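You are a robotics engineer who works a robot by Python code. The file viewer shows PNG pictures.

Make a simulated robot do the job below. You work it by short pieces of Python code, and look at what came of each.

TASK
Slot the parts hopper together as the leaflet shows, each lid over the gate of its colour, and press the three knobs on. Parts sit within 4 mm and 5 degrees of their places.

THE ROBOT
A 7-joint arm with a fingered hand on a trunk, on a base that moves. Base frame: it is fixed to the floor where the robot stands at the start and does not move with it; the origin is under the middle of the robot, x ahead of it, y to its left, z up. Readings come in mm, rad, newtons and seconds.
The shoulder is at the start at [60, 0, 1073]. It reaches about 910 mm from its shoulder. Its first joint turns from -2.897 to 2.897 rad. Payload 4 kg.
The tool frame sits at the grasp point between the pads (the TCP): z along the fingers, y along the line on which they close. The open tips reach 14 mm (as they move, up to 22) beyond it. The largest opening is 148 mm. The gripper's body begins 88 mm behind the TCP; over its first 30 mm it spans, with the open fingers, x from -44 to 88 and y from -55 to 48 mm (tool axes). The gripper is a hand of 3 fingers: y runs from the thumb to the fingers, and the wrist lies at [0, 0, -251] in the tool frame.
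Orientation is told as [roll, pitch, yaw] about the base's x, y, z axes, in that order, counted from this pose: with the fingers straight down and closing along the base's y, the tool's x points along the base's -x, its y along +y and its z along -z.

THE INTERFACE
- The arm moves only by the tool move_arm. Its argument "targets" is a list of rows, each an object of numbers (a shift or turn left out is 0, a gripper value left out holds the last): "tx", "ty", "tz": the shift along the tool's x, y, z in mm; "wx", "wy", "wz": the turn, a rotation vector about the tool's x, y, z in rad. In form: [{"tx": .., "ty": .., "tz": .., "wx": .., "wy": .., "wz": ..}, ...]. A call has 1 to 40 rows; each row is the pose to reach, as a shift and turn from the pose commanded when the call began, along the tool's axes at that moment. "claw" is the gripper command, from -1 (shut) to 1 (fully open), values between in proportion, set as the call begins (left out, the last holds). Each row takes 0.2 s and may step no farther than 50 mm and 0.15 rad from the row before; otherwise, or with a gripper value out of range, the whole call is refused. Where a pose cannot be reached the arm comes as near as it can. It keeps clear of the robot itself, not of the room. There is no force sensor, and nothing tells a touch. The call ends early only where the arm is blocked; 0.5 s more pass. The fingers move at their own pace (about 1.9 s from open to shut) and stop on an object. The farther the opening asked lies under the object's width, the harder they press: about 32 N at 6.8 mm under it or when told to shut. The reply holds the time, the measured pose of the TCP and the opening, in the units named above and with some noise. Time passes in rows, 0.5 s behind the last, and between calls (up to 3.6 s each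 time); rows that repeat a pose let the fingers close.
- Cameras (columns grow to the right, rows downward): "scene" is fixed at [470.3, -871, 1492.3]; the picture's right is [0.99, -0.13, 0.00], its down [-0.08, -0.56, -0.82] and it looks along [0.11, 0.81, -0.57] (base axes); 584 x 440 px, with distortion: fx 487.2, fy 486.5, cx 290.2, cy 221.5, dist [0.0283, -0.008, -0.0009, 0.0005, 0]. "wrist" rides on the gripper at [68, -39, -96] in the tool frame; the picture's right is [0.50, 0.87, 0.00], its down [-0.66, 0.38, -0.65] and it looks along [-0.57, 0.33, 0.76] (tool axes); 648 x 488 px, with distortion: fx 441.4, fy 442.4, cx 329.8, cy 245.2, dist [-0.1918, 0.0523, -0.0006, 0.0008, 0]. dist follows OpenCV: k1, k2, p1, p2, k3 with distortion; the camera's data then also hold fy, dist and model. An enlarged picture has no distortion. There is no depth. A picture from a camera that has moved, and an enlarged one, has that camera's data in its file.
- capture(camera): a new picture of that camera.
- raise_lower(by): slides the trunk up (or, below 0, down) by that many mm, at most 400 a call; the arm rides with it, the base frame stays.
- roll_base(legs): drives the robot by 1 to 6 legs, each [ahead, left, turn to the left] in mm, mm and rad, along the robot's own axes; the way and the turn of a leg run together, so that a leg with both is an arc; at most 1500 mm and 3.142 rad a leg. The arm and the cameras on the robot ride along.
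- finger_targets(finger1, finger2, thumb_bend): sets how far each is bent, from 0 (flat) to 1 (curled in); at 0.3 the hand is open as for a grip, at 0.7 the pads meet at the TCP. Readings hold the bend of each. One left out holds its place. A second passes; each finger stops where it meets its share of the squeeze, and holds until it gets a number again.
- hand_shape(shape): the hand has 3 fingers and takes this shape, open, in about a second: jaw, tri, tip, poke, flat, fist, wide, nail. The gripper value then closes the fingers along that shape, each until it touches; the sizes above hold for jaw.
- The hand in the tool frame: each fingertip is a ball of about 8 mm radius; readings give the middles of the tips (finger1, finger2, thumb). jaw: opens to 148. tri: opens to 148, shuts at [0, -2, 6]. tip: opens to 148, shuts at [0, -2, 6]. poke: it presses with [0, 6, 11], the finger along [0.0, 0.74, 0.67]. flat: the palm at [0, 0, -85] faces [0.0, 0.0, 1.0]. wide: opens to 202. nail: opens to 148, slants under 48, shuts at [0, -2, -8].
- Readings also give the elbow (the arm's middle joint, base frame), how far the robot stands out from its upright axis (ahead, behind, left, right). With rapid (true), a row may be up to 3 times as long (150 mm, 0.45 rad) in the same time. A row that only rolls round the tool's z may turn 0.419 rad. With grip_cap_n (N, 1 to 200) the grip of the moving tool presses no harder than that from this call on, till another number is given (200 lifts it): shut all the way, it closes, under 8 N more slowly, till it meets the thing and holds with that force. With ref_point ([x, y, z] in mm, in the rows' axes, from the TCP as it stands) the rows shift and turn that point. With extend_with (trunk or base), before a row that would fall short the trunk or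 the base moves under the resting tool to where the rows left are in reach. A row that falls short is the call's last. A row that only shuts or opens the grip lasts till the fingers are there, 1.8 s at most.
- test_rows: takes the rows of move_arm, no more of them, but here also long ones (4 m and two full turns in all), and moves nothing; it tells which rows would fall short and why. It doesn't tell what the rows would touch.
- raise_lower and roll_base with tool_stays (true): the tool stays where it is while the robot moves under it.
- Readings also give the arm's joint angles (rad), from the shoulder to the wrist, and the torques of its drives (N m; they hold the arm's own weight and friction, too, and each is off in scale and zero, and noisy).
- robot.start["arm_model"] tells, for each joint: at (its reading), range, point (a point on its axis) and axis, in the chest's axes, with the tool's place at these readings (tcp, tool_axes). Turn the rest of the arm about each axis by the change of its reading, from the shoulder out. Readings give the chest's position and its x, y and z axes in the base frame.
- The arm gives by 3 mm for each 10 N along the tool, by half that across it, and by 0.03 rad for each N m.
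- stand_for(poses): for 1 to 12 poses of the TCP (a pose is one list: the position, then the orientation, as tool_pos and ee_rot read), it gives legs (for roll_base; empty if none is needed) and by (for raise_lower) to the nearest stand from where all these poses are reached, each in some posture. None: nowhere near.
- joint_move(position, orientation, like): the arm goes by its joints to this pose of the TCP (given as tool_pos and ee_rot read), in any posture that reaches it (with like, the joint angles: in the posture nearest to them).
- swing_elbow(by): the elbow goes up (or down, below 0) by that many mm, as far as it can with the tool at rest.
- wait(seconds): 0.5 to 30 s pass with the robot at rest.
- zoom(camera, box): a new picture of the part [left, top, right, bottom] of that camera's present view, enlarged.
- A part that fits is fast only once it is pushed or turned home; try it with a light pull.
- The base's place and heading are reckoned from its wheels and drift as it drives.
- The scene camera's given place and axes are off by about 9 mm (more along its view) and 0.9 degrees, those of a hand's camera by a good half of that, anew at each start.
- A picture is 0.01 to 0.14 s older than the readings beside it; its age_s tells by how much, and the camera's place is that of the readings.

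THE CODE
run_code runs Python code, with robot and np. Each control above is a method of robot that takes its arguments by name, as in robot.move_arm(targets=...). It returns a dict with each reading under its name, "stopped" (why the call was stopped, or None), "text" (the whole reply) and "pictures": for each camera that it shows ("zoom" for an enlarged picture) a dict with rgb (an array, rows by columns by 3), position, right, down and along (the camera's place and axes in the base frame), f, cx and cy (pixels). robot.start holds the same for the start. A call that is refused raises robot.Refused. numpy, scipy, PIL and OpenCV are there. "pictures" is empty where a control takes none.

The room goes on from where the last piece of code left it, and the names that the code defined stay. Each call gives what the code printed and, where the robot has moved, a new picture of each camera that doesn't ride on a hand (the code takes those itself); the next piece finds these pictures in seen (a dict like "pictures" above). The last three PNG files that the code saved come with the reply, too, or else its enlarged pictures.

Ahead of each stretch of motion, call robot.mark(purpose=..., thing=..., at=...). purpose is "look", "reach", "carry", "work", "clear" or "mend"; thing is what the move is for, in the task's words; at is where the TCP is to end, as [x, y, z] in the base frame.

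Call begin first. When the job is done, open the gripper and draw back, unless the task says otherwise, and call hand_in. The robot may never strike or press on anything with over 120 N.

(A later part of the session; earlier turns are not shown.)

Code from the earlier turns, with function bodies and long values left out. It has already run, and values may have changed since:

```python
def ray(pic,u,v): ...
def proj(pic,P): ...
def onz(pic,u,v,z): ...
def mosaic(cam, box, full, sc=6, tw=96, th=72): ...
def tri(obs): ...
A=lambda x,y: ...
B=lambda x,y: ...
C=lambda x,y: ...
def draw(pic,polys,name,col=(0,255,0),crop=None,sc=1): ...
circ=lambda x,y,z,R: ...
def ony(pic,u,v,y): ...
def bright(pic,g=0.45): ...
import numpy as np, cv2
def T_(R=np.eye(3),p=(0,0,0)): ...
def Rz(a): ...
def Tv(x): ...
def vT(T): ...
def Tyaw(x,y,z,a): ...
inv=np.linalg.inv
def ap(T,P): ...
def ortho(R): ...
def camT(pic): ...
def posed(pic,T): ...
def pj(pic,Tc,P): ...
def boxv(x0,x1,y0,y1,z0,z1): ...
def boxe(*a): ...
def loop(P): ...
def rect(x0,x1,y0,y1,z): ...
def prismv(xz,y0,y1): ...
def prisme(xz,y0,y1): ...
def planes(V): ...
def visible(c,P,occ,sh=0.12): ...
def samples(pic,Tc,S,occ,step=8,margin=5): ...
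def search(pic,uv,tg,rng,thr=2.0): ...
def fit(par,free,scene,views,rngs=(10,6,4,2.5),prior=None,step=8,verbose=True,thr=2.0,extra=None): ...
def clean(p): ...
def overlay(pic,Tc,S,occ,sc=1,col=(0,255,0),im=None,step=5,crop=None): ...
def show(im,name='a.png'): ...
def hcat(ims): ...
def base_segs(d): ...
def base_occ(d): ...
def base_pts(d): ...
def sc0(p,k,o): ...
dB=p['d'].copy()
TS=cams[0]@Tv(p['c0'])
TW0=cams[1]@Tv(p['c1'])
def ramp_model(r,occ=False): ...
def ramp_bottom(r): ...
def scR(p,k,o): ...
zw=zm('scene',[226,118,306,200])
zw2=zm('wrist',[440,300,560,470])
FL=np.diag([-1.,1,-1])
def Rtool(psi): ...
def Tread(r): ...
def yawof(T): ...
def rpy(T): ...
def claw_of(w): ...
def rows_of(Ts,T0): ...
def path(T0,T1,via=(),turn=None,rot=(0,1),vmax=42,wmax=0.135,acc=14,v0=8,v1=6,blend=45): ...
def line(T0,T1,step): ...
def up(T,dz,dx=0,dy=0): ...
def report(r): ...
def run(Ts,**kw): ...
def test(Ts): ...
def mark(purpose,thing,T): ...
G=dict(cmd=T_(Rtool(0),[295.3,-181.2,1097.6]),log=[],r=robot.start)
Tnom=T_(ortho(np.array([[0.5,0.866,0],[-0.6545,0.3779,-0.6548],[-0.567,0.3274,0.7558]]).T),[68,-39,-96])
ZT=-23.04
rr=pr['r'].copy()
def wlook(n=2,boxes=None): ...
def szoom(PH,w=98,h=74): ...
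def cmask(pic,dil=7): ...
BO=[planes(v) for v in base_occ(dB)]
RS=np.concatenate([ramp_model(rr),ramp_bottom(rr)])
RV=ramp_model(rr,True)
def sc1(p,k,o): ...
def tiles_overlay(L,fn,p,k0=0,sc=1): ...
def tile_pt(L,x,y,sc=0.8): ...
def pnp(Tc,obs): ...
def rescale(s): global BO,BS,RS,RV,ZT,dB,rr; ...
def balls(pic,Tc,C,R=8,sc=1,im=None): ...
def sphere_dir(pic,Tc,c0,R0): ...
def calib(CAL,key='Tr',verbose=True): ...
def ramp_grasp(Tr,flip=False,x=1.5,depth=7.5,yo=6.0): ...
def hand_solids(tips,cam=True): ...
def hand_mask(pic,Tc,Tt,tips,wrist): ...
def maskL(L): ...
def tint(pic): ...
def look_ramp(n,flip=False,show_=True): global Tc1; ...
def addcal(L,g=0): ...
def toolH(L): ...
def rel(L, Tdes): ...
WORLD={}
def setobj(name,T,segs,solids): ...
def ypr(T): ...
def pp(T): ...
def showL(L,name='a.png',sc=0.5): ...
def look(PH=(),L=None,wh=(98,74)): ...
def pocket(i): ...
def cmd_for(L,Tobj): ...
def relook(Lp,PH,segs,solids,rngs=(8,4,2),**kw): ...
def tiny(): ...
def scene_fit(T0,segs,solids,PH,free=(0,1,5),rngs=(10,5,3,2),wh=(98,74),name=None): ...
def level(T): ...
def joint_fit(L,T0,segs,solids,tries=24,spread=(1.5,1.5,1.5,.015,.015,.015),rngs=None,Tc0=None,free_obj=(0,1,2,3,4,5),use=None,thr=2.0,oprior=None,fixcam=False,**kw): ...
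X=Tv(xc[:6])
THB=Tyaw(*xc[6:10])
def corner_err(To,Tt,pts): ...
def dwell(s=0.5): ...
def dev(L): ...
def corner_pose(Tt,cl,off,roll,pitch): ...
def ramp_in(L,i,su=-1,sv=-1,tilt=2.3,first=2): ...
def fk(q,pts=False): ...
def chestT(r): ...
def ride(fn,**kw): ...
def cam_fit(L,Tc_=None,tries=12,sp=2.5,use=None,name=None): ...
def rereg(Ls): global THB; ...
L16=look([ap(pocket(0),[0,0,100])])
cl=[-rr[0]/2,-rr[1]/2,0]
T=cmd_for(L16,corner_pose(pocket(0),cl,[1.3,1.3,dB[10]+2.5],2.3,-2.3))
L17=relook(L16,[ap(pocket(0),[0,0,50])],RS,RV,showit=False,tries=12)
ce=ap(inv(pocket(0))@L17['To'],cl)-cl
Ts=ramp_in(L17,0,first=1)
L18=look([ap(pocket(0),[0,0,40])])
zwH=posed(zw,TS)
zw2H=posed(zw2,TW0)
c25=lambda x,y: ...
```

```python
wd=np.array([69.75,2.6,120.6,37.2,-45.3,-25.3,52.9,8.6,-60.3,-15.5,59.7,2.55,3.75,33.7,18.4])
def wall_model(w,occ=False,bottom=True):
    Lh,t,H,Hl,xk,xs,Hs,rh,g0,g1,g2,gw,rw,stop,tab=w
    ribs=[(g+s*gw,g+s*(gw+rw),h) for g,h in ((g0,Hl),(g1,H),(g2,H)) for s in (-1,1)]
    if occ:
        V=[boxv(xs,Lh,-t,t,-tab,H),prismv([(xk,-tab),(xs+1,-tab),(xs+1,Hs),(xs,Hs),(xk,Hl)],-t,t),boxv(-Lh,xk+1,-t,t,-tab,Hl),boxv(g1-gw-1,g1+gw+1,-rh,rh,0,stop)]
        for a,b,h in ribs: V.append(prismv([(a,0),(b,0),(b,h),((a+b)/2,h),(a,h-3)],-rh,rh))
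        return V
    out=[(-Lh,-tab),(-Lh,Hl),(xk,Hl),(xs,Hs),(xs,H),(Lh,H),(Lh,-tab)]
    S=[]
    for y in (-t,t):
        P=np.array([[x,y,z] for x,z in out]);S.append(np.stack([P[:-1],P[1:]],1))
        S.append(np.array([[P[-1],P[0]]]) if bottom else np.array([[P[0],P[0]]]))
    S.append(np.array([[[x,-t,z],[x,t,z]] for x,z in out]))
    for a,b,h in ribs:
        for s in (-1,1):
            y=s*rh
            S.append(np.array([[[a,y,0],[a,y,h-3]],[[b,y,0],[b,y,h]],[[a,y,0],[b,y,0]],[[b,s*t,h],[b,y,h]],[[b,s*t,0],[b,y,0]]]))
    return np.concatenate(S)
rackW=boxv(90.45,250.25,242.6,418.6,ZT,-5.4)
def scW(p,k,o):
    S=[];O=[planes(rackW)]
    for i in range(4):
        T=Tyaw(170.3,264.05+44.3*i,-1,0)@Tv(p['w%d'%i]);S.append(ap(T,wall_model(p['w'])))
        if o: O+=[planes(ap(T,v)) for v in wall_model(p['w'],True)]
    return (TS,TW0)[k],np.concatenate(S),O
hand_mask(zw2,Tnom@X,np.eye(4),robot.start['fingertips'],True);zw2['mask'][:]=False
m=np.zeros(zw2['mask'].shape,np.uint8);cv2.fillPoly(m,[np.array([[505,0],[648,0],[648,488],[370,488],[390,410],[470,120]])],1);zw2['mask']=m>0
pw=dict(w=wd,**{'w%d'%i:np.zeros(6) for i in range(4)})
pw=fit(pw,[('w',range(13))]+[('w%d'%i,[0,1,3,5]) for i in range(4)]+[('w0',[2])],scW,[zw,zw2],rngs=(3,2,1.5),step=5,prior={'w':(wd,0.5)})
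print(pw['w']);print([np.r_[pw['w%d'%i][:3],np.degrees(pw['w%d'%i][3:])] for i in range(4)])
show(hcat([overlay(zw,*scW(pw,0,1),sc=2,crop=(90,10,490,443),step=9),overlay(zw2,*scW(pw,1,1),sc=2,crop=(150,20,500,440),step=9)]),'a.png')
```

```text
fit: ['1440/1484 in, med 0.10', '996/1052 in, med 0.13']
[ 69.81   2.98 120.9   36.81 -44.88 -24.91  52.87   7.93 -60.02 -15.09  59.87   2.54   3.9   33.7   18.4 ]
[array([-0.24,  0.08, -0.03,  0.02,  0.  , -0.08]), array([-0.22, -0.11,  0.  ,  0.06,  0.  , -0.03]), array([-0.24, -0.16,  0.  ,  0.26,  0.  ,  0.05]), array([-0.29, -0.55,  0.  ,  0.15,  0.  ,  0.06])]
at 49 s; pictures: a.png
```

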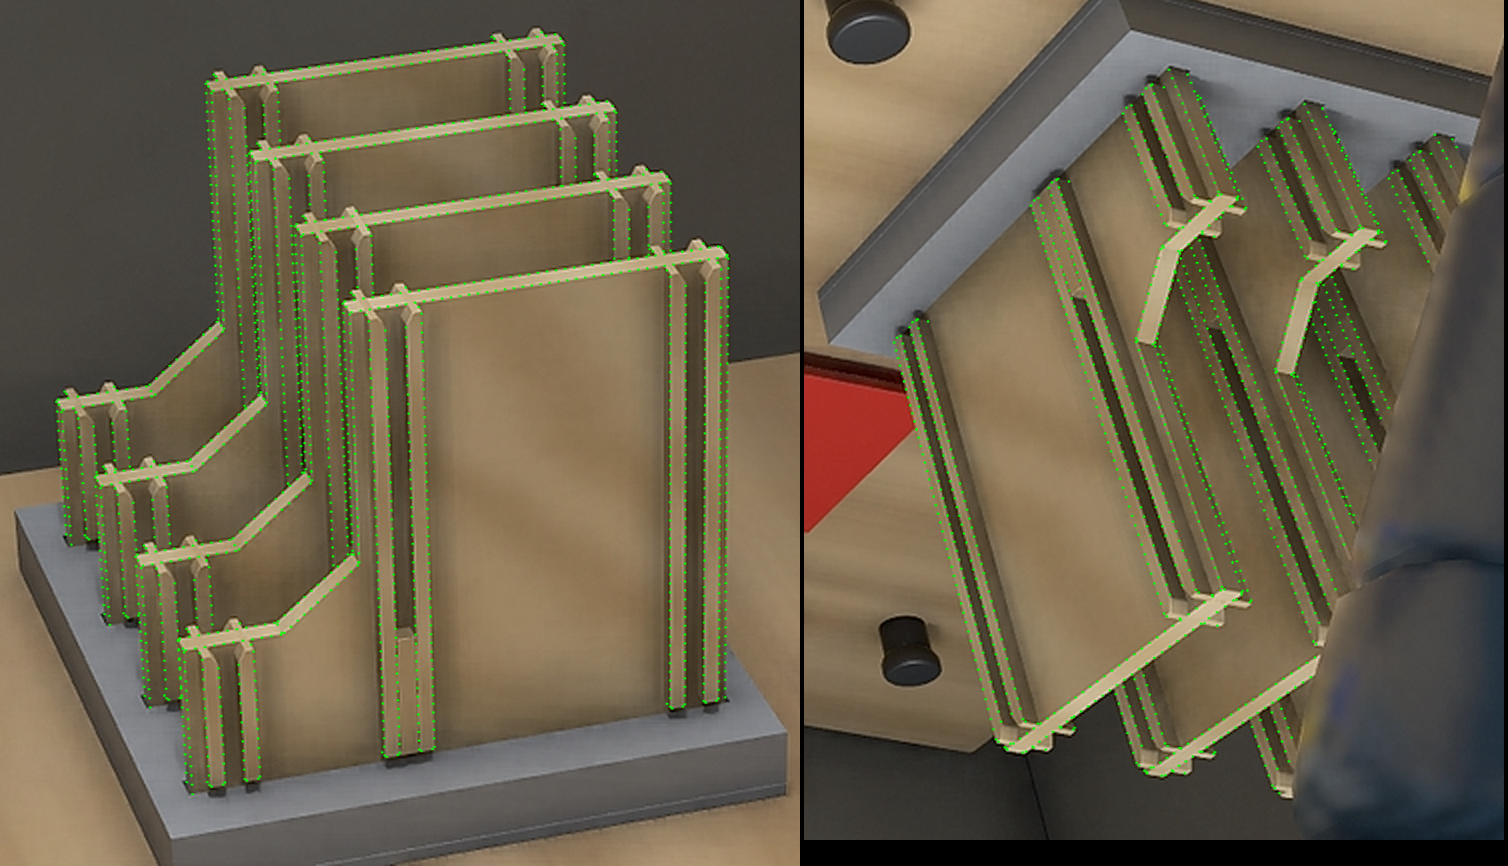

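```python
wd=pw['w'].copy();WS=wall_model(wd);WV=wall_model(wd,True)
WALL=[Tyaw(170.3,264.05+44.3*i,-1,0)@Tv(pw['w%d'%i]) for i in range(4)]
WS0=wall_model(wd,bottom=False)
setobj('rackW',np.eye(4),rect(90.45,250.25,242.6,418.6,-5.4)[[0,3]],[rackW])
for i in range(4): setobj('w%d'%i,WALL[i],WS0,WV)
def wall_grasp(Tw,yo=4.3,depth=10): return Tw@T_(Rtool(np.pi),[22.3,0,wd[2]-depth+6])@T_(p=[0,yo,0])
Tg=level(THB@wall_grasp(WALL[0]));Tp=up(Tg,30);print(Tg[:3,3],rpy(Tg))
mark('clear','ramp',up(G['cmd'],50));r=run([G['cmd']],claw=claw_of(30))
c=G['cmd'][:3,3]
Ts=path(G['cmd'],Tp,via=[c+[0,0,115],Tp[:3,3]+[0,0,30]],rot=(.2,.9),v1=4,blend=45)
mark('reach','wall',Tg);r=run(Ts);print(r['fingertips'])
WORLD.pop('w0')
L19=look([ap(WALL[0],[0,0,65])]);joint_fit(L19,WALL[0],WS0,WV,free_obj=(0,1,3,5),tries=6,spread=(.5,.5,.5,.005,.005,.005),oprior=[.5,.5,.5,.01,.01,.005])
```

```text
[597.61 249.8  940.29] [   0.      0.   -169.64]
t 50.7 stop None | tcp [465.9  44.8 877.7] meas-cmd [ 1.66 -0.01 -0.87] [-0.11 -0.38 -0.04] | grip 29.9 chest z 1148.0 | q [-0.37  0.55 -0.28  2.27  0.48  0.34  1.04] tq [  0.33 -12.26  -1.26  -3.19   0.03  -0.06   0.06]
t 53.4 stop None | tcp [598.2 252.  969.2] meas-cmd [ 0.59  2.2  -1.09] [-0.15 -0.14  0.15] | grip 30.0 chest z 1148.0 | q [-0.73  0.78 -0.38  1.41  0.31  1.01  1.66] tq [  0.39 -18.12  -2.14  -5.62   0.08  -0.1    0.02]
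[[19.8, 10.7, 5.3], [-20.1, 12.1, 6.3], [-0.1, -23.4, 6.2]]
cam vs pred [0.36 1.25 0.53] scores [411, 410, 410, 410, 410, 409]
fit: ['562/657 in, med 0.42', '144/185 in, med 0.40', '14/17 in, med 0.25', '208/217 in, med 0.23', '399/412 in, med 0.11']
obj pts [69, 143, 11, 0, 399] cam corr [ 0.34 -0.04 -0.01] [-0.01 -0.06 -0.03] sd [0.07 0.09 0.05] | obj [170.15 264.22  -1.03] rpy [ 0.05  0.   -0.05] sd [0.03 0.08 0.  ] [0.04]
at 53 s; pictures: scene, a.png
```

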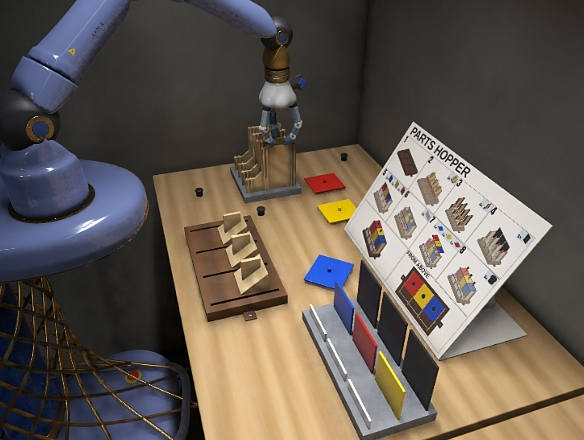

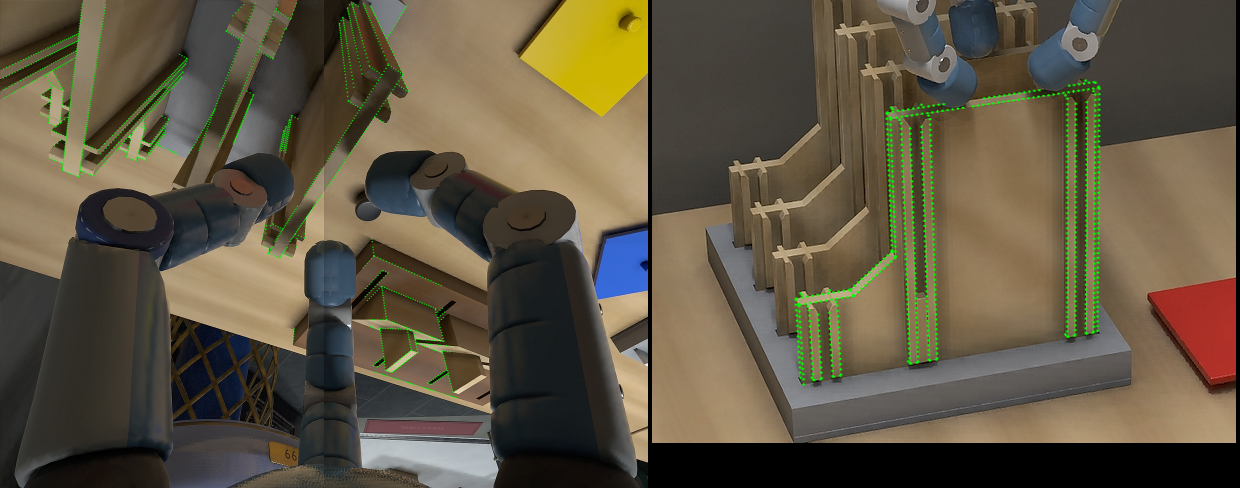

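```python
Tc19=L19['Tc'].copy();SSb=np.concatenate([WORLD[n]['S'] for n in ('base','rampA','rampB','rampC')]);OOb=sum([WORLD[n]['O'] for n in ('base','rampA','rampB','rampC')],[])
def scW2(p,k,o):
    _,S,O=scW(p,0,o)
    if k<2: return (TS,TW0)[k],S,O
    return Tc19@Tv(p['c']),np.concatenate([S,SSb]),(O+OOb if o else None)
pw2=clean(pw);pw2['c']=np.zeros(6)
pw2=fit(pw2,[('w',range(13)),'c']+[('w%d'%i,[0,1,3,5]) for i in range(4)],scW2,[zw,zw2]+L19['tiles'],rngs=(3,2,1.5),step=6,prior={'w':(wd,0.3)})
print(pw2['w'],pw2['c'][:3]);print([np.r_[pw2['w%d'%i][:3],np.degrees(pw2['w%d'%i][3:])] for i in range(4)])
wd=pw2['w'].copy();WS=wall_model(wd);WV=wall_model(wd,True);WS0=wall_model(wd,bottom=False)
WALL=[Tyaw(170.3,264.05+44.3*i,-1,0)@Tv(pw2['w%d'%i]) for i in range(4)]
for i in range(1,4): setobj('w%d'%i,WALL[i],WS0,WV)
L19['Tc']=Tc19@Tv(pw2['c'])
Tg=rel(L19,wall_grasp(WALL[0],yo=3.9));print(Tg[:3,3]-G['cmd'][:3,3],rpy(Tg))
r=run(path(G['cmd'],Tg,vmax=14,acc=5,v1=4))
assert abs(r['tool_pos'][2]-Tg[2,3])<3.5
r=run([Tg],claw=-1);print(r['fingertips'])
L20=look([ap(WALL[0],[0,0,65])]);joint_fit(L20,WALL[0],WS0,WV,tries=12,spread=(.7,.5,1,.01,.01,.005))
```

```text
fit: ['1202/1246 in, med 0.12', '847/880 in, med 0.16', '821/860 in, med 0.22', '222/236 in, med 0.31', '21/21 in, med 0.20', '273/285 in, med 0.15']
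[ 69.86   2.88 120.91  36.87 -44.88 -24.95  52.88   7.91 -60.04 -15.07  59.92   2.56   3.87  33.7   18.4 ] [-0.24  0.08  0.02]
[array([-0.26,  0.1 , -0.03,  0.04,  0.  , -0.04]), array([-0.27, -0.25,  0.  ,  0.01,  0.  , -0.04]), array([-0.28, -0.48,  0.  ,  0.07,  0.  ,  0.03]), array([-0.3 , -0.92,  0.  , -0.05,  0.  ,  0.  ])]
[  0.33  -0.79 -29.87] [  -0.29   -0.14 -169.71]
t 54.7 stop None | tcp [599.6 249.  939.5] meas-cmd [ 1.66 -0.01 -0.91] [-0.39 -0.44  0.12] | grip 30.0 chest z 1148.0 | q [-0.71  0.83 -0.37  1.43  0.33  0.94  1.65] tq [  0.06 -17.79  -1.98  -5.51   0.06  -0.1    0.04]
t 56.0 stop None | tcp [599.6 249.  939.5] meas-cmd [ 1.66 -0.01 -0.91] [-0.39 -0.44  0.12] | grip 6.7 chest z 1147.9 | q [-0.71  0.83 -0.37  1.43  0.33  0.94  1.65] tq [  0.32 -17.96  -2.29  -5.76   0.01   0.04   0.05]
[[6.1, 4.2, 6.6], [-9.6, 5.2, 5.7], [0.4, -15.1, 6.1]]
cam vs pred [-2.36  0.62  0.99] scores [388, 387, 387, 387, 387, 387, 387, 387, 387, 387, 387, 387]
fit: ['585/649 in, med 0.22', '159/203 in, med 0.37', '62/72 in, med 0.31', '152/166 in, med 0.22', '354/363 in, med 0.09']
obj pts [25, 159, 62, 0, 354] cam corr [-0.07  0.04  0.03] [0.01 0.01 0.02] sd [0.05 0.06 0.03] | obj [170.08 264.16  -0.93] rpy [ 0.1  -0.01  0.03] sd [0.05 0.09 0.08] [0.05 0.03 0.04]
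at 56 s; pictures: scene, a.png
```

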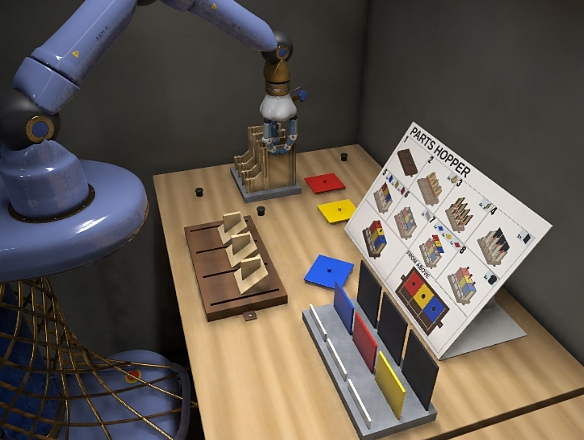

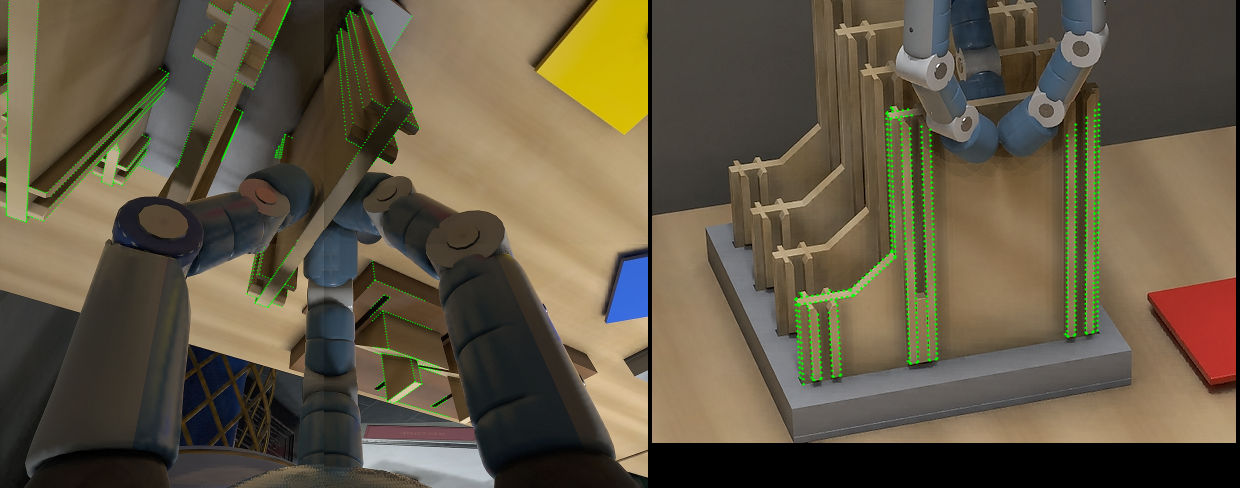

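```python
def slot(i): return Tyaw((dB[3]+dB[4])/2,(1.5-i)*dB[6],0,0)
def carry_wall(L,i,zhi=97,zend=50):
    Tpre=cmd_for(L,up(slot(i),zend-2));c=G['cmd'][:3,3];z=c[2]+zhi
    Ts=line(G['cmd'],up(G['cmd'],6),3)
    return Ts+path(Ts[-1],Tpre,via=[[c[0],c[1],z],[Tpre[0,3],Tpre[1,3],z]],rot=(.2,.8),vmax=38,acc=8,v0=6,v1=3,blend=32)
Ts=carry_wall(L20,3);mark('carry','wall',up(Ts[-1],-48));r=run(Ts);print(r['fingertips'])
L21=look([ap(slot(3),[0,0,100])],wh=(110,83))
Tpred=inv(THB)@L21['Tr']@X@inv(L20['Tc'])@L20['To']
STAT=['base','rampA','rampB','rampC']
joint_fit(L21,up(Tpred,2),WS0,WV,use=STAT,spread=(1.5,1.5,1,.012,.015,.015),tries=30,showit=False);print('in tool',pp(inv(toolH(L21))@L21['To']@T_(FL)))
showL(L21,sc=.6)
zb=szoom(ap(L21['To'],[0,0,-10]));show(cv2.resize(bright(zb,.8)['rgb'],None,fx=2,fy=2,interpolation=cv2.INTER_CUBIC)[200:750],'b.png')
```

```text
t 60.7 stop None | tcp [ 502.2 -167.8  988.6] meas-cmd [1.3  0.51 1.38] [-0.29 -0.44  0.14] | grip 5.4 chest z 1148.3 | q [-0.05  0.47 -0.56  1.95  0.33  0.81  0.69] tq [ -0.03 -13.09  -2.28  -5.22  -0.03  -0.08   0.09]
[[5.1, 4.0, 4.1], [-5.4, 4.1, 4.3], [0.4, -10.9, 5.0]]
cam vs pred [-0.05 -0.15  0.22] scores [416, 416, 416, 416, 416, 416, 416, 416, 416, 415, 415, 415]
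fit: ['434/480 in, med 0.19', '216/238 in, med 0.29', '60/64 in, med 0.15', '0/0 in, med 0.00', '401/419 in, med 0.12']
obj pts [28, 192, 60, 0, 401] cam corr [-0.01  0.48  0.44] [ 0.12 -0.02  0.  ] sd [0.12 0.16 0.11] | obj [   1.38 -130.81   48.65] rpy [ 0.16 -1.09  0.55] sd [0.04 0.09 0.1 ] [0.05 0.03 0.04]
in tool [-20.74  -3.83 115.41] rpy [ -0.3   -0.82 179.5 ]
at 61 s; pictures: scene, a.png, b.png
```

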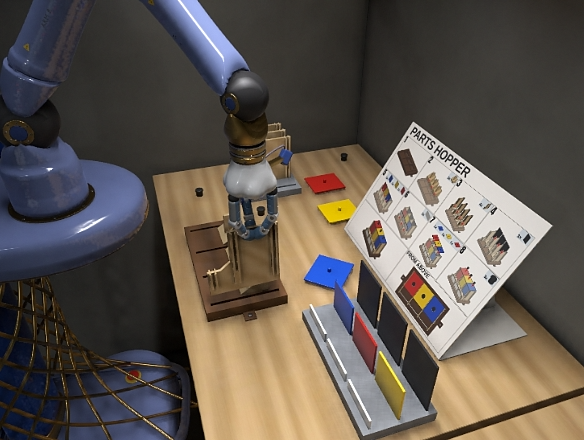

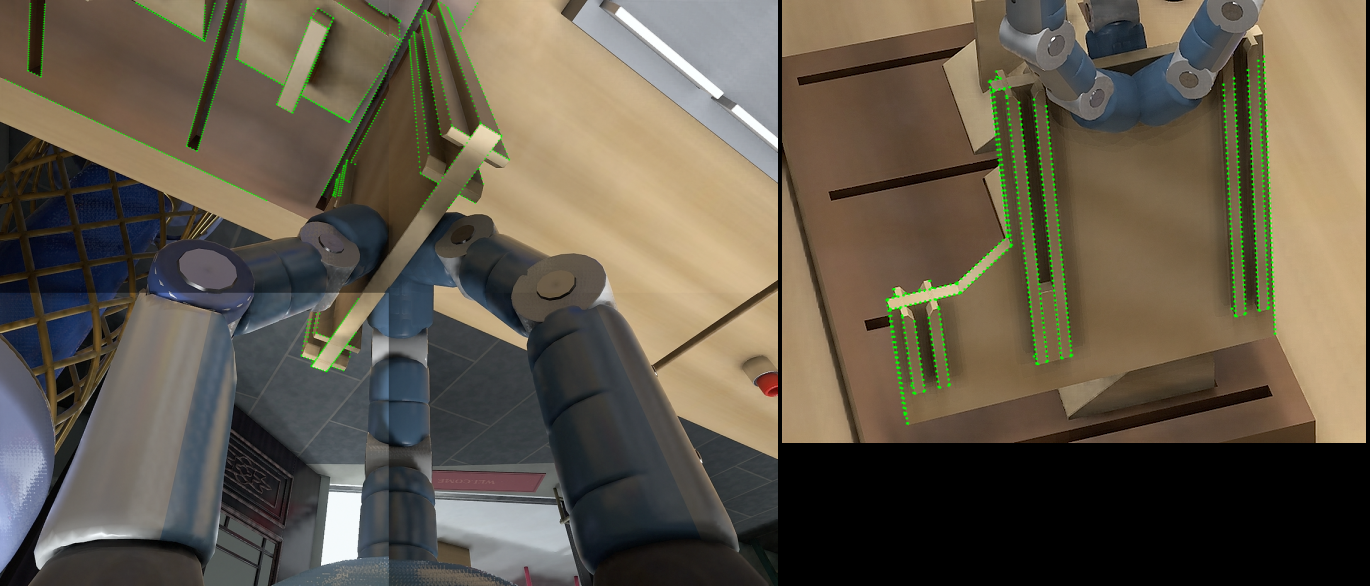

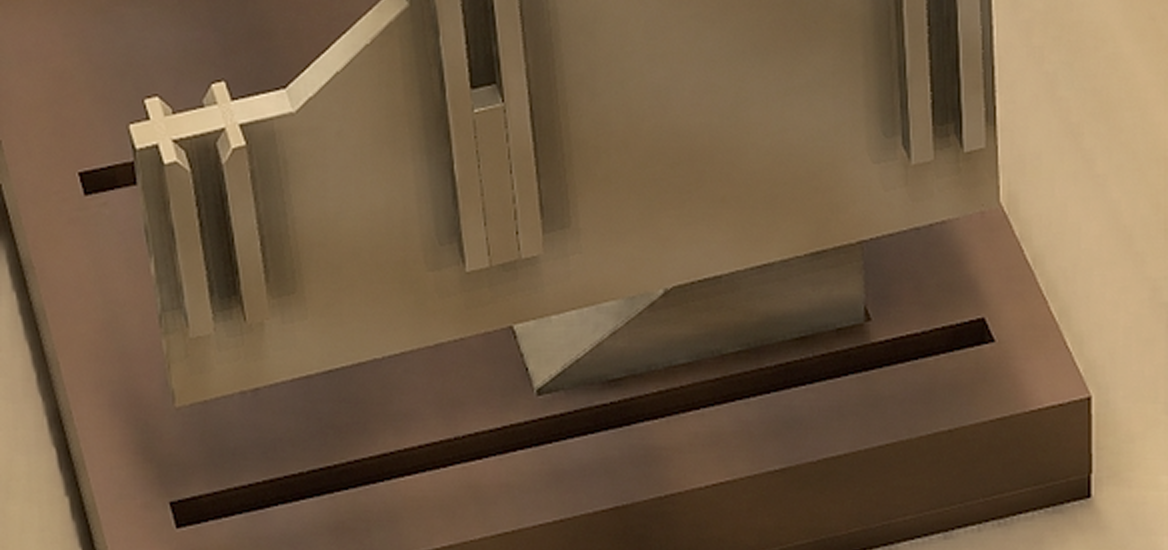

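```python
RP={'rampA':pocket(2),'rampB':pocket(1),'rampC':pocket(0)}
zr=szoom([20,40,20]);hand_mask(zr,TS,toolH(L21),L21['r']['fingertips'],False);hand_mask(zb,TS,toolH(L21),L21['r']['fingertips'],False)
Tc21=L21['Tc'].copy();To21=L21['To'].copy();RM=ramp_model(rr)
def scX(p,k,o):
    T=To21@Tv(p['o']);S=[ap(T,wall_model(p['w'])),base_segs(p['d'])];O=BO+[planes(ap(T,v)) for v in WV] if o else None
    for n in RP:
        Tr=RP[n]@Tv(p[n]);S.append(ap(Tr,RM))
        if o: O=O+[planes(ap(Tr,v)) for v in RV]
    return (Tc21@Tv(p['c']) if k<4 else TS@Tv(p['s'])),np.concatenate(S),O
px=dict(c=np.zeros(6),s=np.zeros(6),o=np.zeros(6),w=wd,d=dB,**{n:np.zeros(6) for n in RP})
px=fit(px,['c','o',('w',[0,1,14]),('d',[5])]+[(n,[0,1,5]) for n in RP],scX,L21['tiles']+L21['sz']+[zb,zr],rngs=(5,3,2),step=6,prior={'c':(0,np.r_[1,1,1,.004,.004,.004])})
print(px['w'][[0,1,14]],px['d'][5],px['c'][:3],[np.r_[px[n][:2],np.degrees(px[n][5])] for n in RP],pp(To21@Tv(px['o'])))
show(hcat([overlay(L21['tiles'][0],*scX(px,0,1),step=9),overlay(L21['tiles'][1],*scX(px,1,1),step=9,crop=(0,0,250,488))]),'a.png')
```

```text
fit: ['610/645 in, med 0.10', '316/337 in, med 0.23', '79/85 in, med 0.17', '0/0 in, med 0.00', '1020/1069 in, med 0.10', '968/990 in, med 0.09', '786/806 in, med 0.10']
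[69.79  2.91 18.87] 6.438683155653894 [ 0.2  -0.07  0.21] [array([-0.26, -0.08, -0.27]), array([ 0.31,  0.09, -0.32]), array([-0.06,  0.5 ,  0.21])] [   1.39 -130.75   48.57] rpy [ 0.22 -1.1   0.53]
at 61 s; pictures: a.png
```

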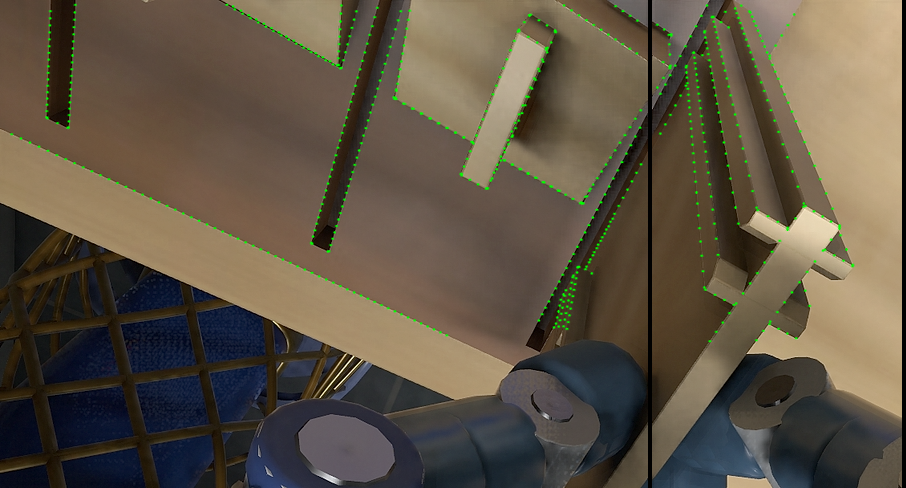

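```python
wd[[0,1,14]]=px['w'][[0,1,14]];WS=wall_model(wd);WV=wall_model(wd,True);WS0=wall_model(wd,bottom=False)
for n in RP: RP[n]=RP[n]@Tv(px[n]);setobj(n,RP[n],RM,RV)
L21['Tc']=Tc21@Tv(px['c']);L21['To']=To21@Tv(px['o'])
CLW=np.array([wd[0],0,-wd[14]])
def wall_pose(i,du,dv,h,pitch,roll=0):  # back bottom end h above the base top
    return corner_pose(slot(i),CLW,[du,dv,h+wd[14]],roll,pitch)
def wall_state(L,i):
    D=inv(slot(i))@L['To'];b=ap(D,CLW)-[wd[0],0,0];f=ap(D,CLW*[-1,1,1])+[wd[0],0,0]
    print('back end',b,'front end',f,'rpy',ypr(D));return b,f
T1=cmd_for(L21,wall_pose(3,-1.0,0,22,2.0));T=cmd_for(L21,wall_pose(3,-1.0,0,3.0,2.0))
Ts=line(G['cmd'],T1,5)+path(T1,T,vmax=7,acc=2,v0=6,v1=2)
r=run(Ts)
def wall_look(Lp,i,tries=8,**kw):
    L=relook(Lp,[ap(slot(i),[0,0,65])],WS,WV,use=STAT,tries=tries,spread=(.7,.7,.7,.006,.006,.006),**kw);wall_state(L,i);return L
L22=wall_look(L21,3)
```

```text
t 62.2 stop None | tcp [ 505.8 -164.9  962.8] meas-cmd [0.98 0.59 1.11] [-0.48 -0.24  0.01] | grip 5.4 chest z 1148.3 | q [-0.06  0.55 -0.55  1.92  0.34  0.81  0.73] tq [  0.42 -14.08  -2.38  -4.85   0.    -0.02   0.01]
cam vs pred [-0.06  0.47 -0.79] scores [531, 531, 531, 531, 531, 531, 531, 531]
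fit: ['471/514 in, med 0.16', '241/261 in, med 0.16', '62/64 in, med 0.11', '0/0 in, med 0.00', '506/523 in, med 0.09']
obj pts [45, 208, 62, 0, 506] cam corr [ 0.2  -0.24  0.13] [-0.04 -0.05 -0.02] sd [0.09 0.12 0.09] | obj [  -1.02 -128.64   23.7 ] rpy [-0.12  2.04 -0.18] sd [0.03 0.05 0.06] [0.03 0.02 0.03]
in tool [-20.35  -3.93 115.36] rpy [ -0.33  -1.   179.45] tips [  5.1   4.    4.1  -5.4   4.1   4.3   0.4 -10.9   5. ]
cmd-true at tcp [ 0.45  0.19 -0.59] [0.37 0.29 0.01]
back end [-1.78  0.16  2.36] front end [-1.7   0.6   7.32] rpy [-0.12  2.04 -0.18]
at 62 s; pictures: scene, a.png
```

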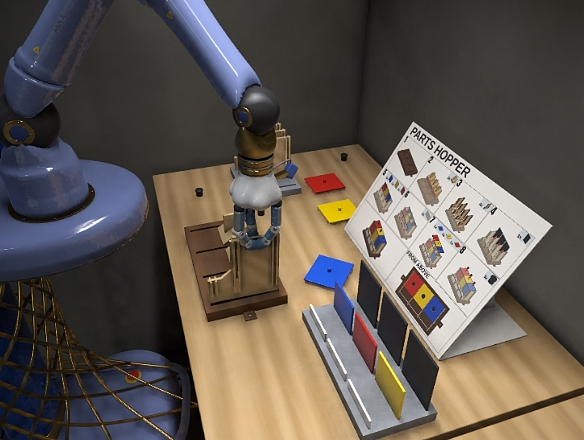

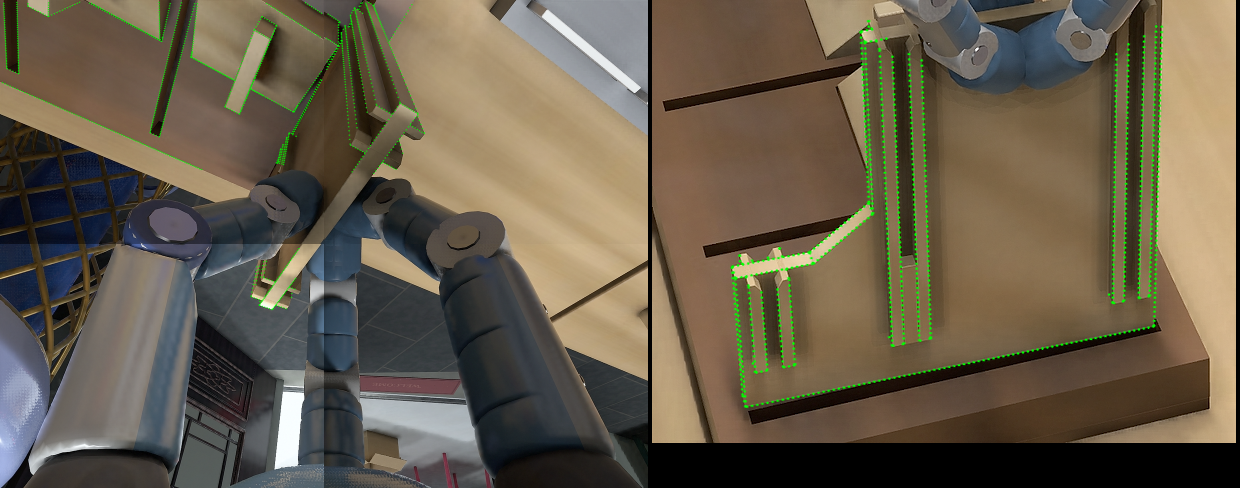

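```python
T=cmd_for(L22,wall_pose(3,-1.2,0.03,-1.8,2.0,-0.12))
r=run(line(G['cmd'],T,2.2))
L23=wall_look(L22,3,showit=False,tries=5);tiny()
```

```text
t 62.9 stop None | tcp [ 506.9 -164.6  958.1] meas-cmd [1.56 1.03 0.6 ] [-0.49 -0.2  -0.17] | grip 5.4 chest z 1148.3 | q [-0.06  0.56 -0.54  1.92  0.34  0.8   0.73] tq [  0.34 -14.07  -2.51  -5.03   0.02  -0.04   0.03]
cam vs pred [-0.46  0.57  0.66] scores [508, 508, 506, 506, 506]
fit: ['455/508 in, med 0.17', '232/247 in, med 0.17', '62/64 in, med 0.14', '0/0 in, med 0.00', '491/504 in, med 0.10']
obj pts [32, 198, 62, 0, 491] cam corr [ 0.13 -0.12  0.14] [-0.01 -0.04 -0.01] sd [0.1  0.13 0.09] | obj [   0.16 -128.87   19.27] rpy [-0.08  2.04 -0.16] sd [0.03 0.07 0.07] [0.04 0.03 0.03]
in tool [-20.28  -3.94 115.37] rpy [ -0.33  -1.03 179.45] tips [  5.1   4.    4.1  -5.4   4.1   4.3   0.4 -10.9   5. ]
cmd-true at tcp [-0.26  0.13 -0.33] [0.35 0.21 0.17]
back end [-0.6  -0.03 -2.08] front end [-0.51  0.35  2.9 ] rpy [-0.08  2.04 -0.16]
at 63 s; pictures: scene
```

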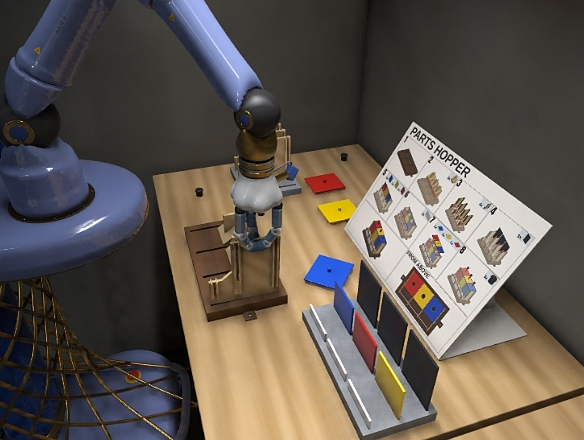

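```python
def wall_seat(L,i,hend=-19.0):
    K=lambda du,h,p:cmd_for(L,wall_pose(i,du,0,h,p))
    return [K(.2,-3.5,2),K(.4,-5,1.8),K(.4,-6.6,1.5),K(.2,-9,.8),K(0,-12,.2),K(0,-15,0),K(0,-17.5,0),K(0,hend,0)]
Ts=wall_seat(L23,3);mark('carry','wall',Ts[-1]);r=run(Ts)
L24=wall_look(L23,3,tries=10)
```

```text
t 64.8 stop None | tcp [ 502.5 -164.4  940.2] meas-cmd [1.3  2.16 1.23] [-0.35 -0.2  -0.11] | grip 5.4 chest z 1148.3 | q [-0.02  0.57 -0.51  1.97  0.39  0.71  0.67] tq [  0.33 -13.36  -2.13  -3.8   -0.02   0.13   0.03]
cam vs pred [ 0.32  0.4  -1.52] scores [463, 463, 463, 462, 462, 462, 462, 462, 462, 462]
fit: ['441/489 in, med 0.22', '240/256 in, med 0.21', '60/64 in, med 0.16', '0/0 in, med 0.00', '425/439 in, med 0.12']
obj pts [30, 191, 60, 0, 425] cam corr [ 0.01 -0.    0.02] [ 0. -0.  0.] sd [0.11 0.13 0.09] | obj [  -0.4  -128.73    0.92] rpy [-0.5  -0.02  0.  ] sd [0.04 0.08 0.08] [0.05 0.03 0.03]
in tool [-20.39  -2.75 115.36] rpy [  0.29  -0.96 179.49] tips [  5.1   4.    4.1  -5.4   4.1   4.3   0.4 -10.9   5. ]
cmd-true at tcp [ 0.42 -0.92 -1.38] [0.21 0.28 0.13]
back end [ -0.44   0.16 -17.93] front end [ -0.44   0.16 -17.98] rpy [-0.5  -0.02  0.  ]
at 65 s; pictures: scene, a.png
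```

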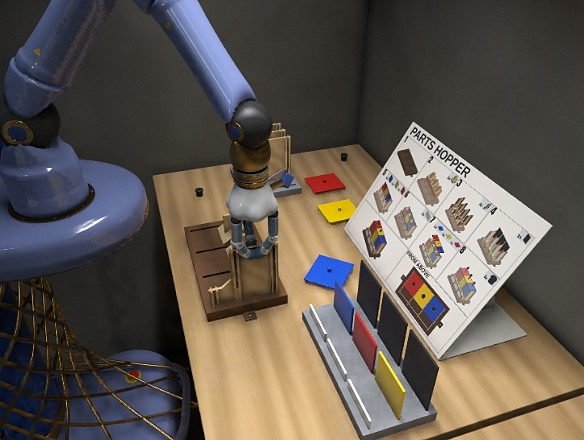

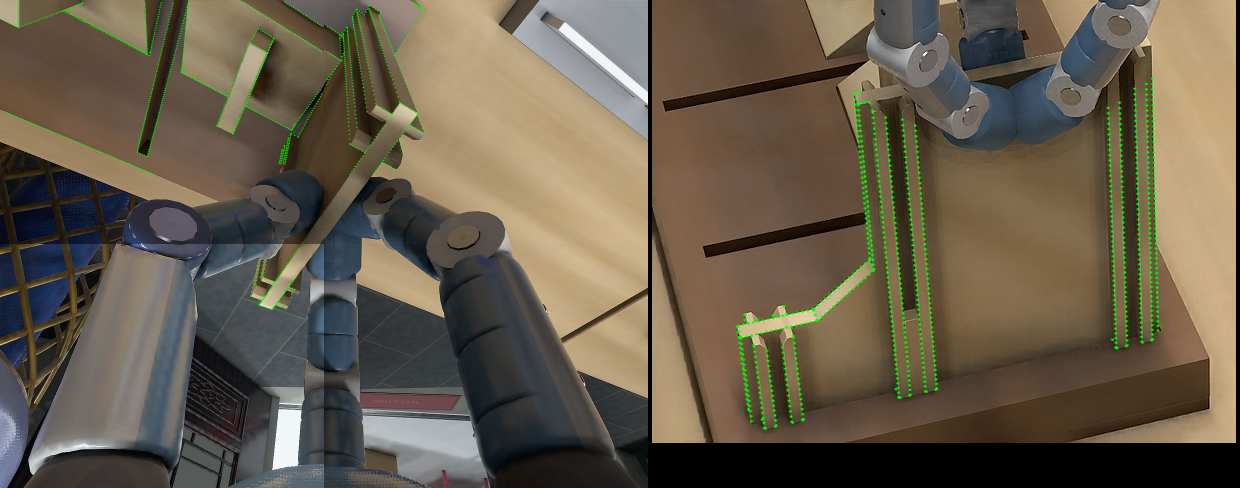

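```python
SEAT=0.92;PLACED={}
def goto_wall(j,Lp):
    Tg=level(THB@wall_grasp(WALL[j]));Tp=up(Tg,28);c=G['cmd'][:3,3]
    mark('clear','wall',up(G['cmd'],35));r=run([G['cmd']],claw=claw_of(30))
    Ts=path(G['cmd'],Tp,via=[c+[0,0,62],Tp[:3,3]+[0,0,32]],rot=(.2,.9),v0=5,v1=4,blend=32)
    mark('reach','wall',Tg);r=run(Ts)
    WORLD.pop('w%d'%j)
    L=look([ap(WALL[j],[0,0,65])]);joint_fit(L,WALL[j],WS0,WV,free_obj=(0,1,3,5),tries=5,spread=(.5,.5,.5,.005,.005,.005),oprior=[.5,.5,.5,.01,.01,.005])
    print('expected',pp(WALL[j]));return L
def check_wall(i):
    WORLD.pop('s%d'%i,None)
    T=scene_fit(up(slot(i),SEAT),WS0,WV,[ap(slot(i),[0,0,60])],free=(0,1,3),rngs=(5,3,2));PLACED[i]=T;setobj('s%d'%i,T,WS0,WV)
setobj('s3',up(slot(3),SEAT),WS0,WV)
rereg([L19,L21,L22,L23])
L25=goto_wall(1,L24);check_wall(3)
```

```text
THB [456.11 -40.15 824.13] 10.44
t 66.3 stop None | tcp [ 502.2 -164.5  938.6] meas-cmd [ 1.    2.06 -0.37] [-0.35 -0.2  -0.11] | grip 28.9 chest z 1148.3 | q [-0.02  0.57 -0.51  1.97  0.39  0.71  0.67] tq [  0.31 -13.44  -2.29  -4.68   0.02   0.     0.05]
t 69.9 stop None | tcp [591.5 295.6 966.8] meas-cmd [ 1.28  2.17 -1.24] [-0.27 -0.11 -0.16] | grip 29.3 chest z 1149.9 | q [-0.81  0.84 -0.41  1.33  0.35  1.04  1.73] tq [  0.57 -18.62  -2.47  -5.9    0.02   0.04   0.02]
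cam vs pred [0.72 0.22 1.11] scores [417, 416, 416, 416, 415]
fit: ['499/553 in, med 0.29', '166/223 in, med 0.36', '18/21 in, med 0.36', '170/176 in, med 0.16', '387/399 in, med 0.08']
obj pts [84, 166, 18, 0, 387] cam corr [ 0.02 -0.05 -0.  ] [-0.01  0.   -0.01] sd [0.07 0.08 0.05] | obj [170.11 308.23  -1.  ] rpy [ 0.06 -0.    0.02] sd [0.03 0.08 0.  ] [0.04]
expected [170.03 308.1   -1.  ] rpy [ 0.01  0.   -0.04]
fit: ['524/531 in, med 0.14']
scene fit [  -0.4  -129.1     0.92] rpy [0.1 0.  0. ] moved [-0.45 -0.05  0.  ]
at 70 s; pictures: scene, a.png
```

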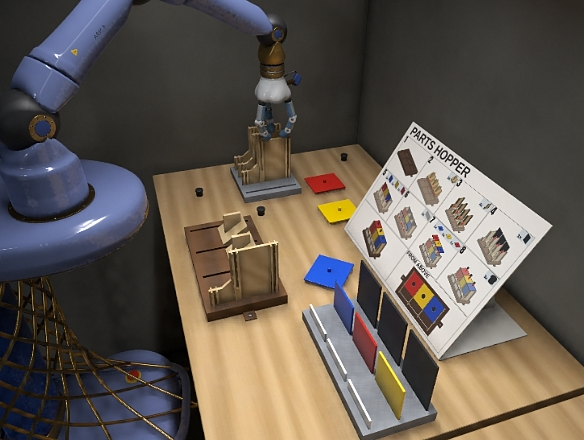

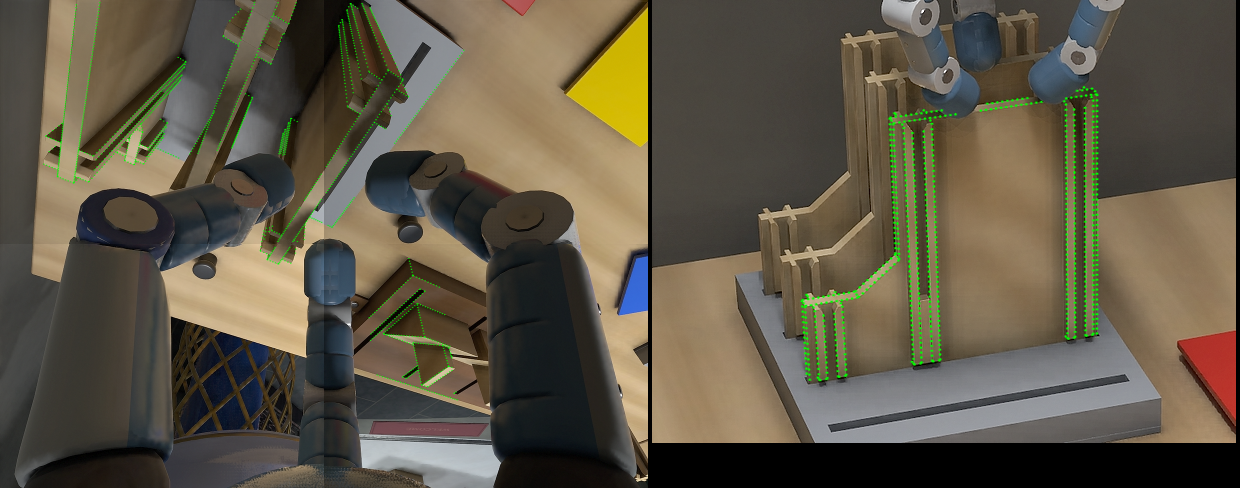

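```python
def wall_pick_carry(L,j,i):
    Tg=rel(L,wall_grasp(L['To'],yo=3.7))
    r=run(path(G['cmd'],Tg,vmax=14,acc=5,v1=4))
    assert abs(r['tool_pos'][2]-Tg[2,3])<3.5
    r=run([Tg],claw=-1);print(r['fingertips']);assert r['grip_width']>3
    Lg=dict(L);Lg['cmd']=Tg;Lg['Tc']=wall_grasp(L['To'],yo=3.7)@Tnom@X
    Ts=carry_wall(Lg,i);mark('carry','wall',up(Ts[-1],-48));r=run(Ts);print(r['fingertips'])
    L2=look([ap(slot(i),[0,0,100])],wh=(110,83))
    Tpred=inv(THB)@L2['Tr']@X@inv(Lg['Tc'])@Lg['To']
    joint_fit(L2,up(Tpred,1.3),WS,WV,use=STAT,spread=(1.5,1.5,1,.012,.015,.015),tries=20,showit=False);print('in tool',pp(inv(toolH(L2))@L2['To']@T_(FL)));wall_state(L2,i)
    return L2
def fit_ok(L,frac=0.8):
    no=len(WS);o=L['p']['_obs'][-1];return (abs(o[2])<1).sum()>120 and np.median(abs(o[2]))<0.25
def wall_lower(L,i):
    assert fit_ok(L)
    T1=cmd_for(L,wall_pose(i,-0.9,0,22,2.0));T=cmd_for(L,wall_pose(i,-0.9,0,2.6,2.0))
    run(line(G['cmd'],T1,5)+path(T1,T,vmax=7,acc=2,v0=6,v1=2))
    return wall_look(L,i)
L26=wall_pick_carry(L25,1,2)
L27=wall_lower(L26,2)
```

```text
t 70.9 stop None | tcp [591.6 294.2 939.9] meas-cmd [ 1.76  1.45 -1.68] [-0.28 -0.58 -0.19] | grip 29.3 chest z 1149.9 | q [-0.8   0.87 -0.4   1.36  0.36  0.98  1.71] tq [  0.36 -19.03  -2.24  -5.46   0.02  -0.13   0.02]
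t 72.2 stop None | tcp [591.7 294.2 940.2] meas-cmd [ 1.86  1.45 -1.38] [-0.28 -0.58 -0.19] | grip 6.0 chest z 1149.9 | q [-0.8   0.87 -0.4   1.36  0.36  0.98  1.72] tq [  0.31 -17.92  -2.37  -5.61   0.01   0.05   0.05]
[[8.3, 4.4, 7.1], [-8.4, 6.0, 6.0], [0.6, -14.9, 7.0]]
t 76.7 stop None | tcp [486.  -82.  989.4] meas-cmd [-0.44  1.62  0.2 ] [-0.4  -0.19 -0.17] | grip 6.6 chest z 1149.9 | q [-0.28  0.36 -0.57  2.1   0.29  0.75  0.92] tq [  0.13 -11.32  -1.73  -5.46  -0.06   0.04   0.05]
[[4.8, 3.4, 4.6], [-4.9, 4.6, 4.4], [-0.4, -12.1, 5.1]]
cam vs pred [ 0.45 -0.06  1.13] scores [447, 446, 446, 446, 446, 446, 446, 445, 445, 444, 444, 444]
fit: ['443/474 in, med 0.15', '329/359 in, med 0.16', '66/68 in, med 0.25', '0/0 in, med 0.00', '374/401 in, med 0.11']
obj pts [47, 195, 66, 0, 374] cam corr [0.15 0.01 0.13] [ 0.02 -0.02 -0.02] sd [0.11 0.13 0.09] | obj [  1.08 -42.63  48.99] rpy [ 0.27 -0.75 -0.28] sd [0.04 0.06 0.07] [0.04 0.03 0.03]
in tool [-21.3   -4.78 115.64] rpy [  -0.26   -0.65 -179.86]
back end [ 1.28  0.13 31.03] front end [ 1.29  0.82 29.2 ] rpy [ 0.27 -0.75 -0.28]
t 78.2 stop None | tcp [491.  -82.  961.2] meas-cmd [ 0.45  0.46 -1.78] [-0.07 -0.49  0.06] | grip 6.6 chest z 1148.5 | q [-0.29  0.46 -0.58  2.07  0.34  0.74  0.88] tq [  0.39 -12.5   -2.03  -4.63   0.01  -0.04   0.02]
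cam vs pred [-0.78 -0.56 -0.42] scores [447, 447, 446, 446, 446, 446, 446, 446]
fit: ['464/516 in, med 0.17', '375/402 in, med 0.12', '66/68 in, med 0.30', '0/0 in, med 0.00', '378/391 in, med 0.11']
obj pts [48, 199, 66, 0, 378] cam corr [0.1  0.04 0.11] [ 0.02 -0.02 -0.02] sd [0.09 0.11 0.08] | obj [  0.73 -42.68  23.66] rpy [0.21 1.71 0.21] sd [0.04 0.05 0.07] [0.03 0.03 0.03]
in tool [-21.19  -4.78 115.83] rpy [  -0.29   -0.76 -179.83] tips [  4.8   3.4   4.6  -4.9   4.6   4.4  -0.4 -12.1   5.1]
cmd-true at tcp [-0.57 -0.82  0.37] [-0.01  0.35 -0.07]
back end [0.08 0.66 2.72] front end [0.15 0.14 6.88] rpy [0.21 1.71 0.21]
at 78 s; pictures: scene, a.png
```

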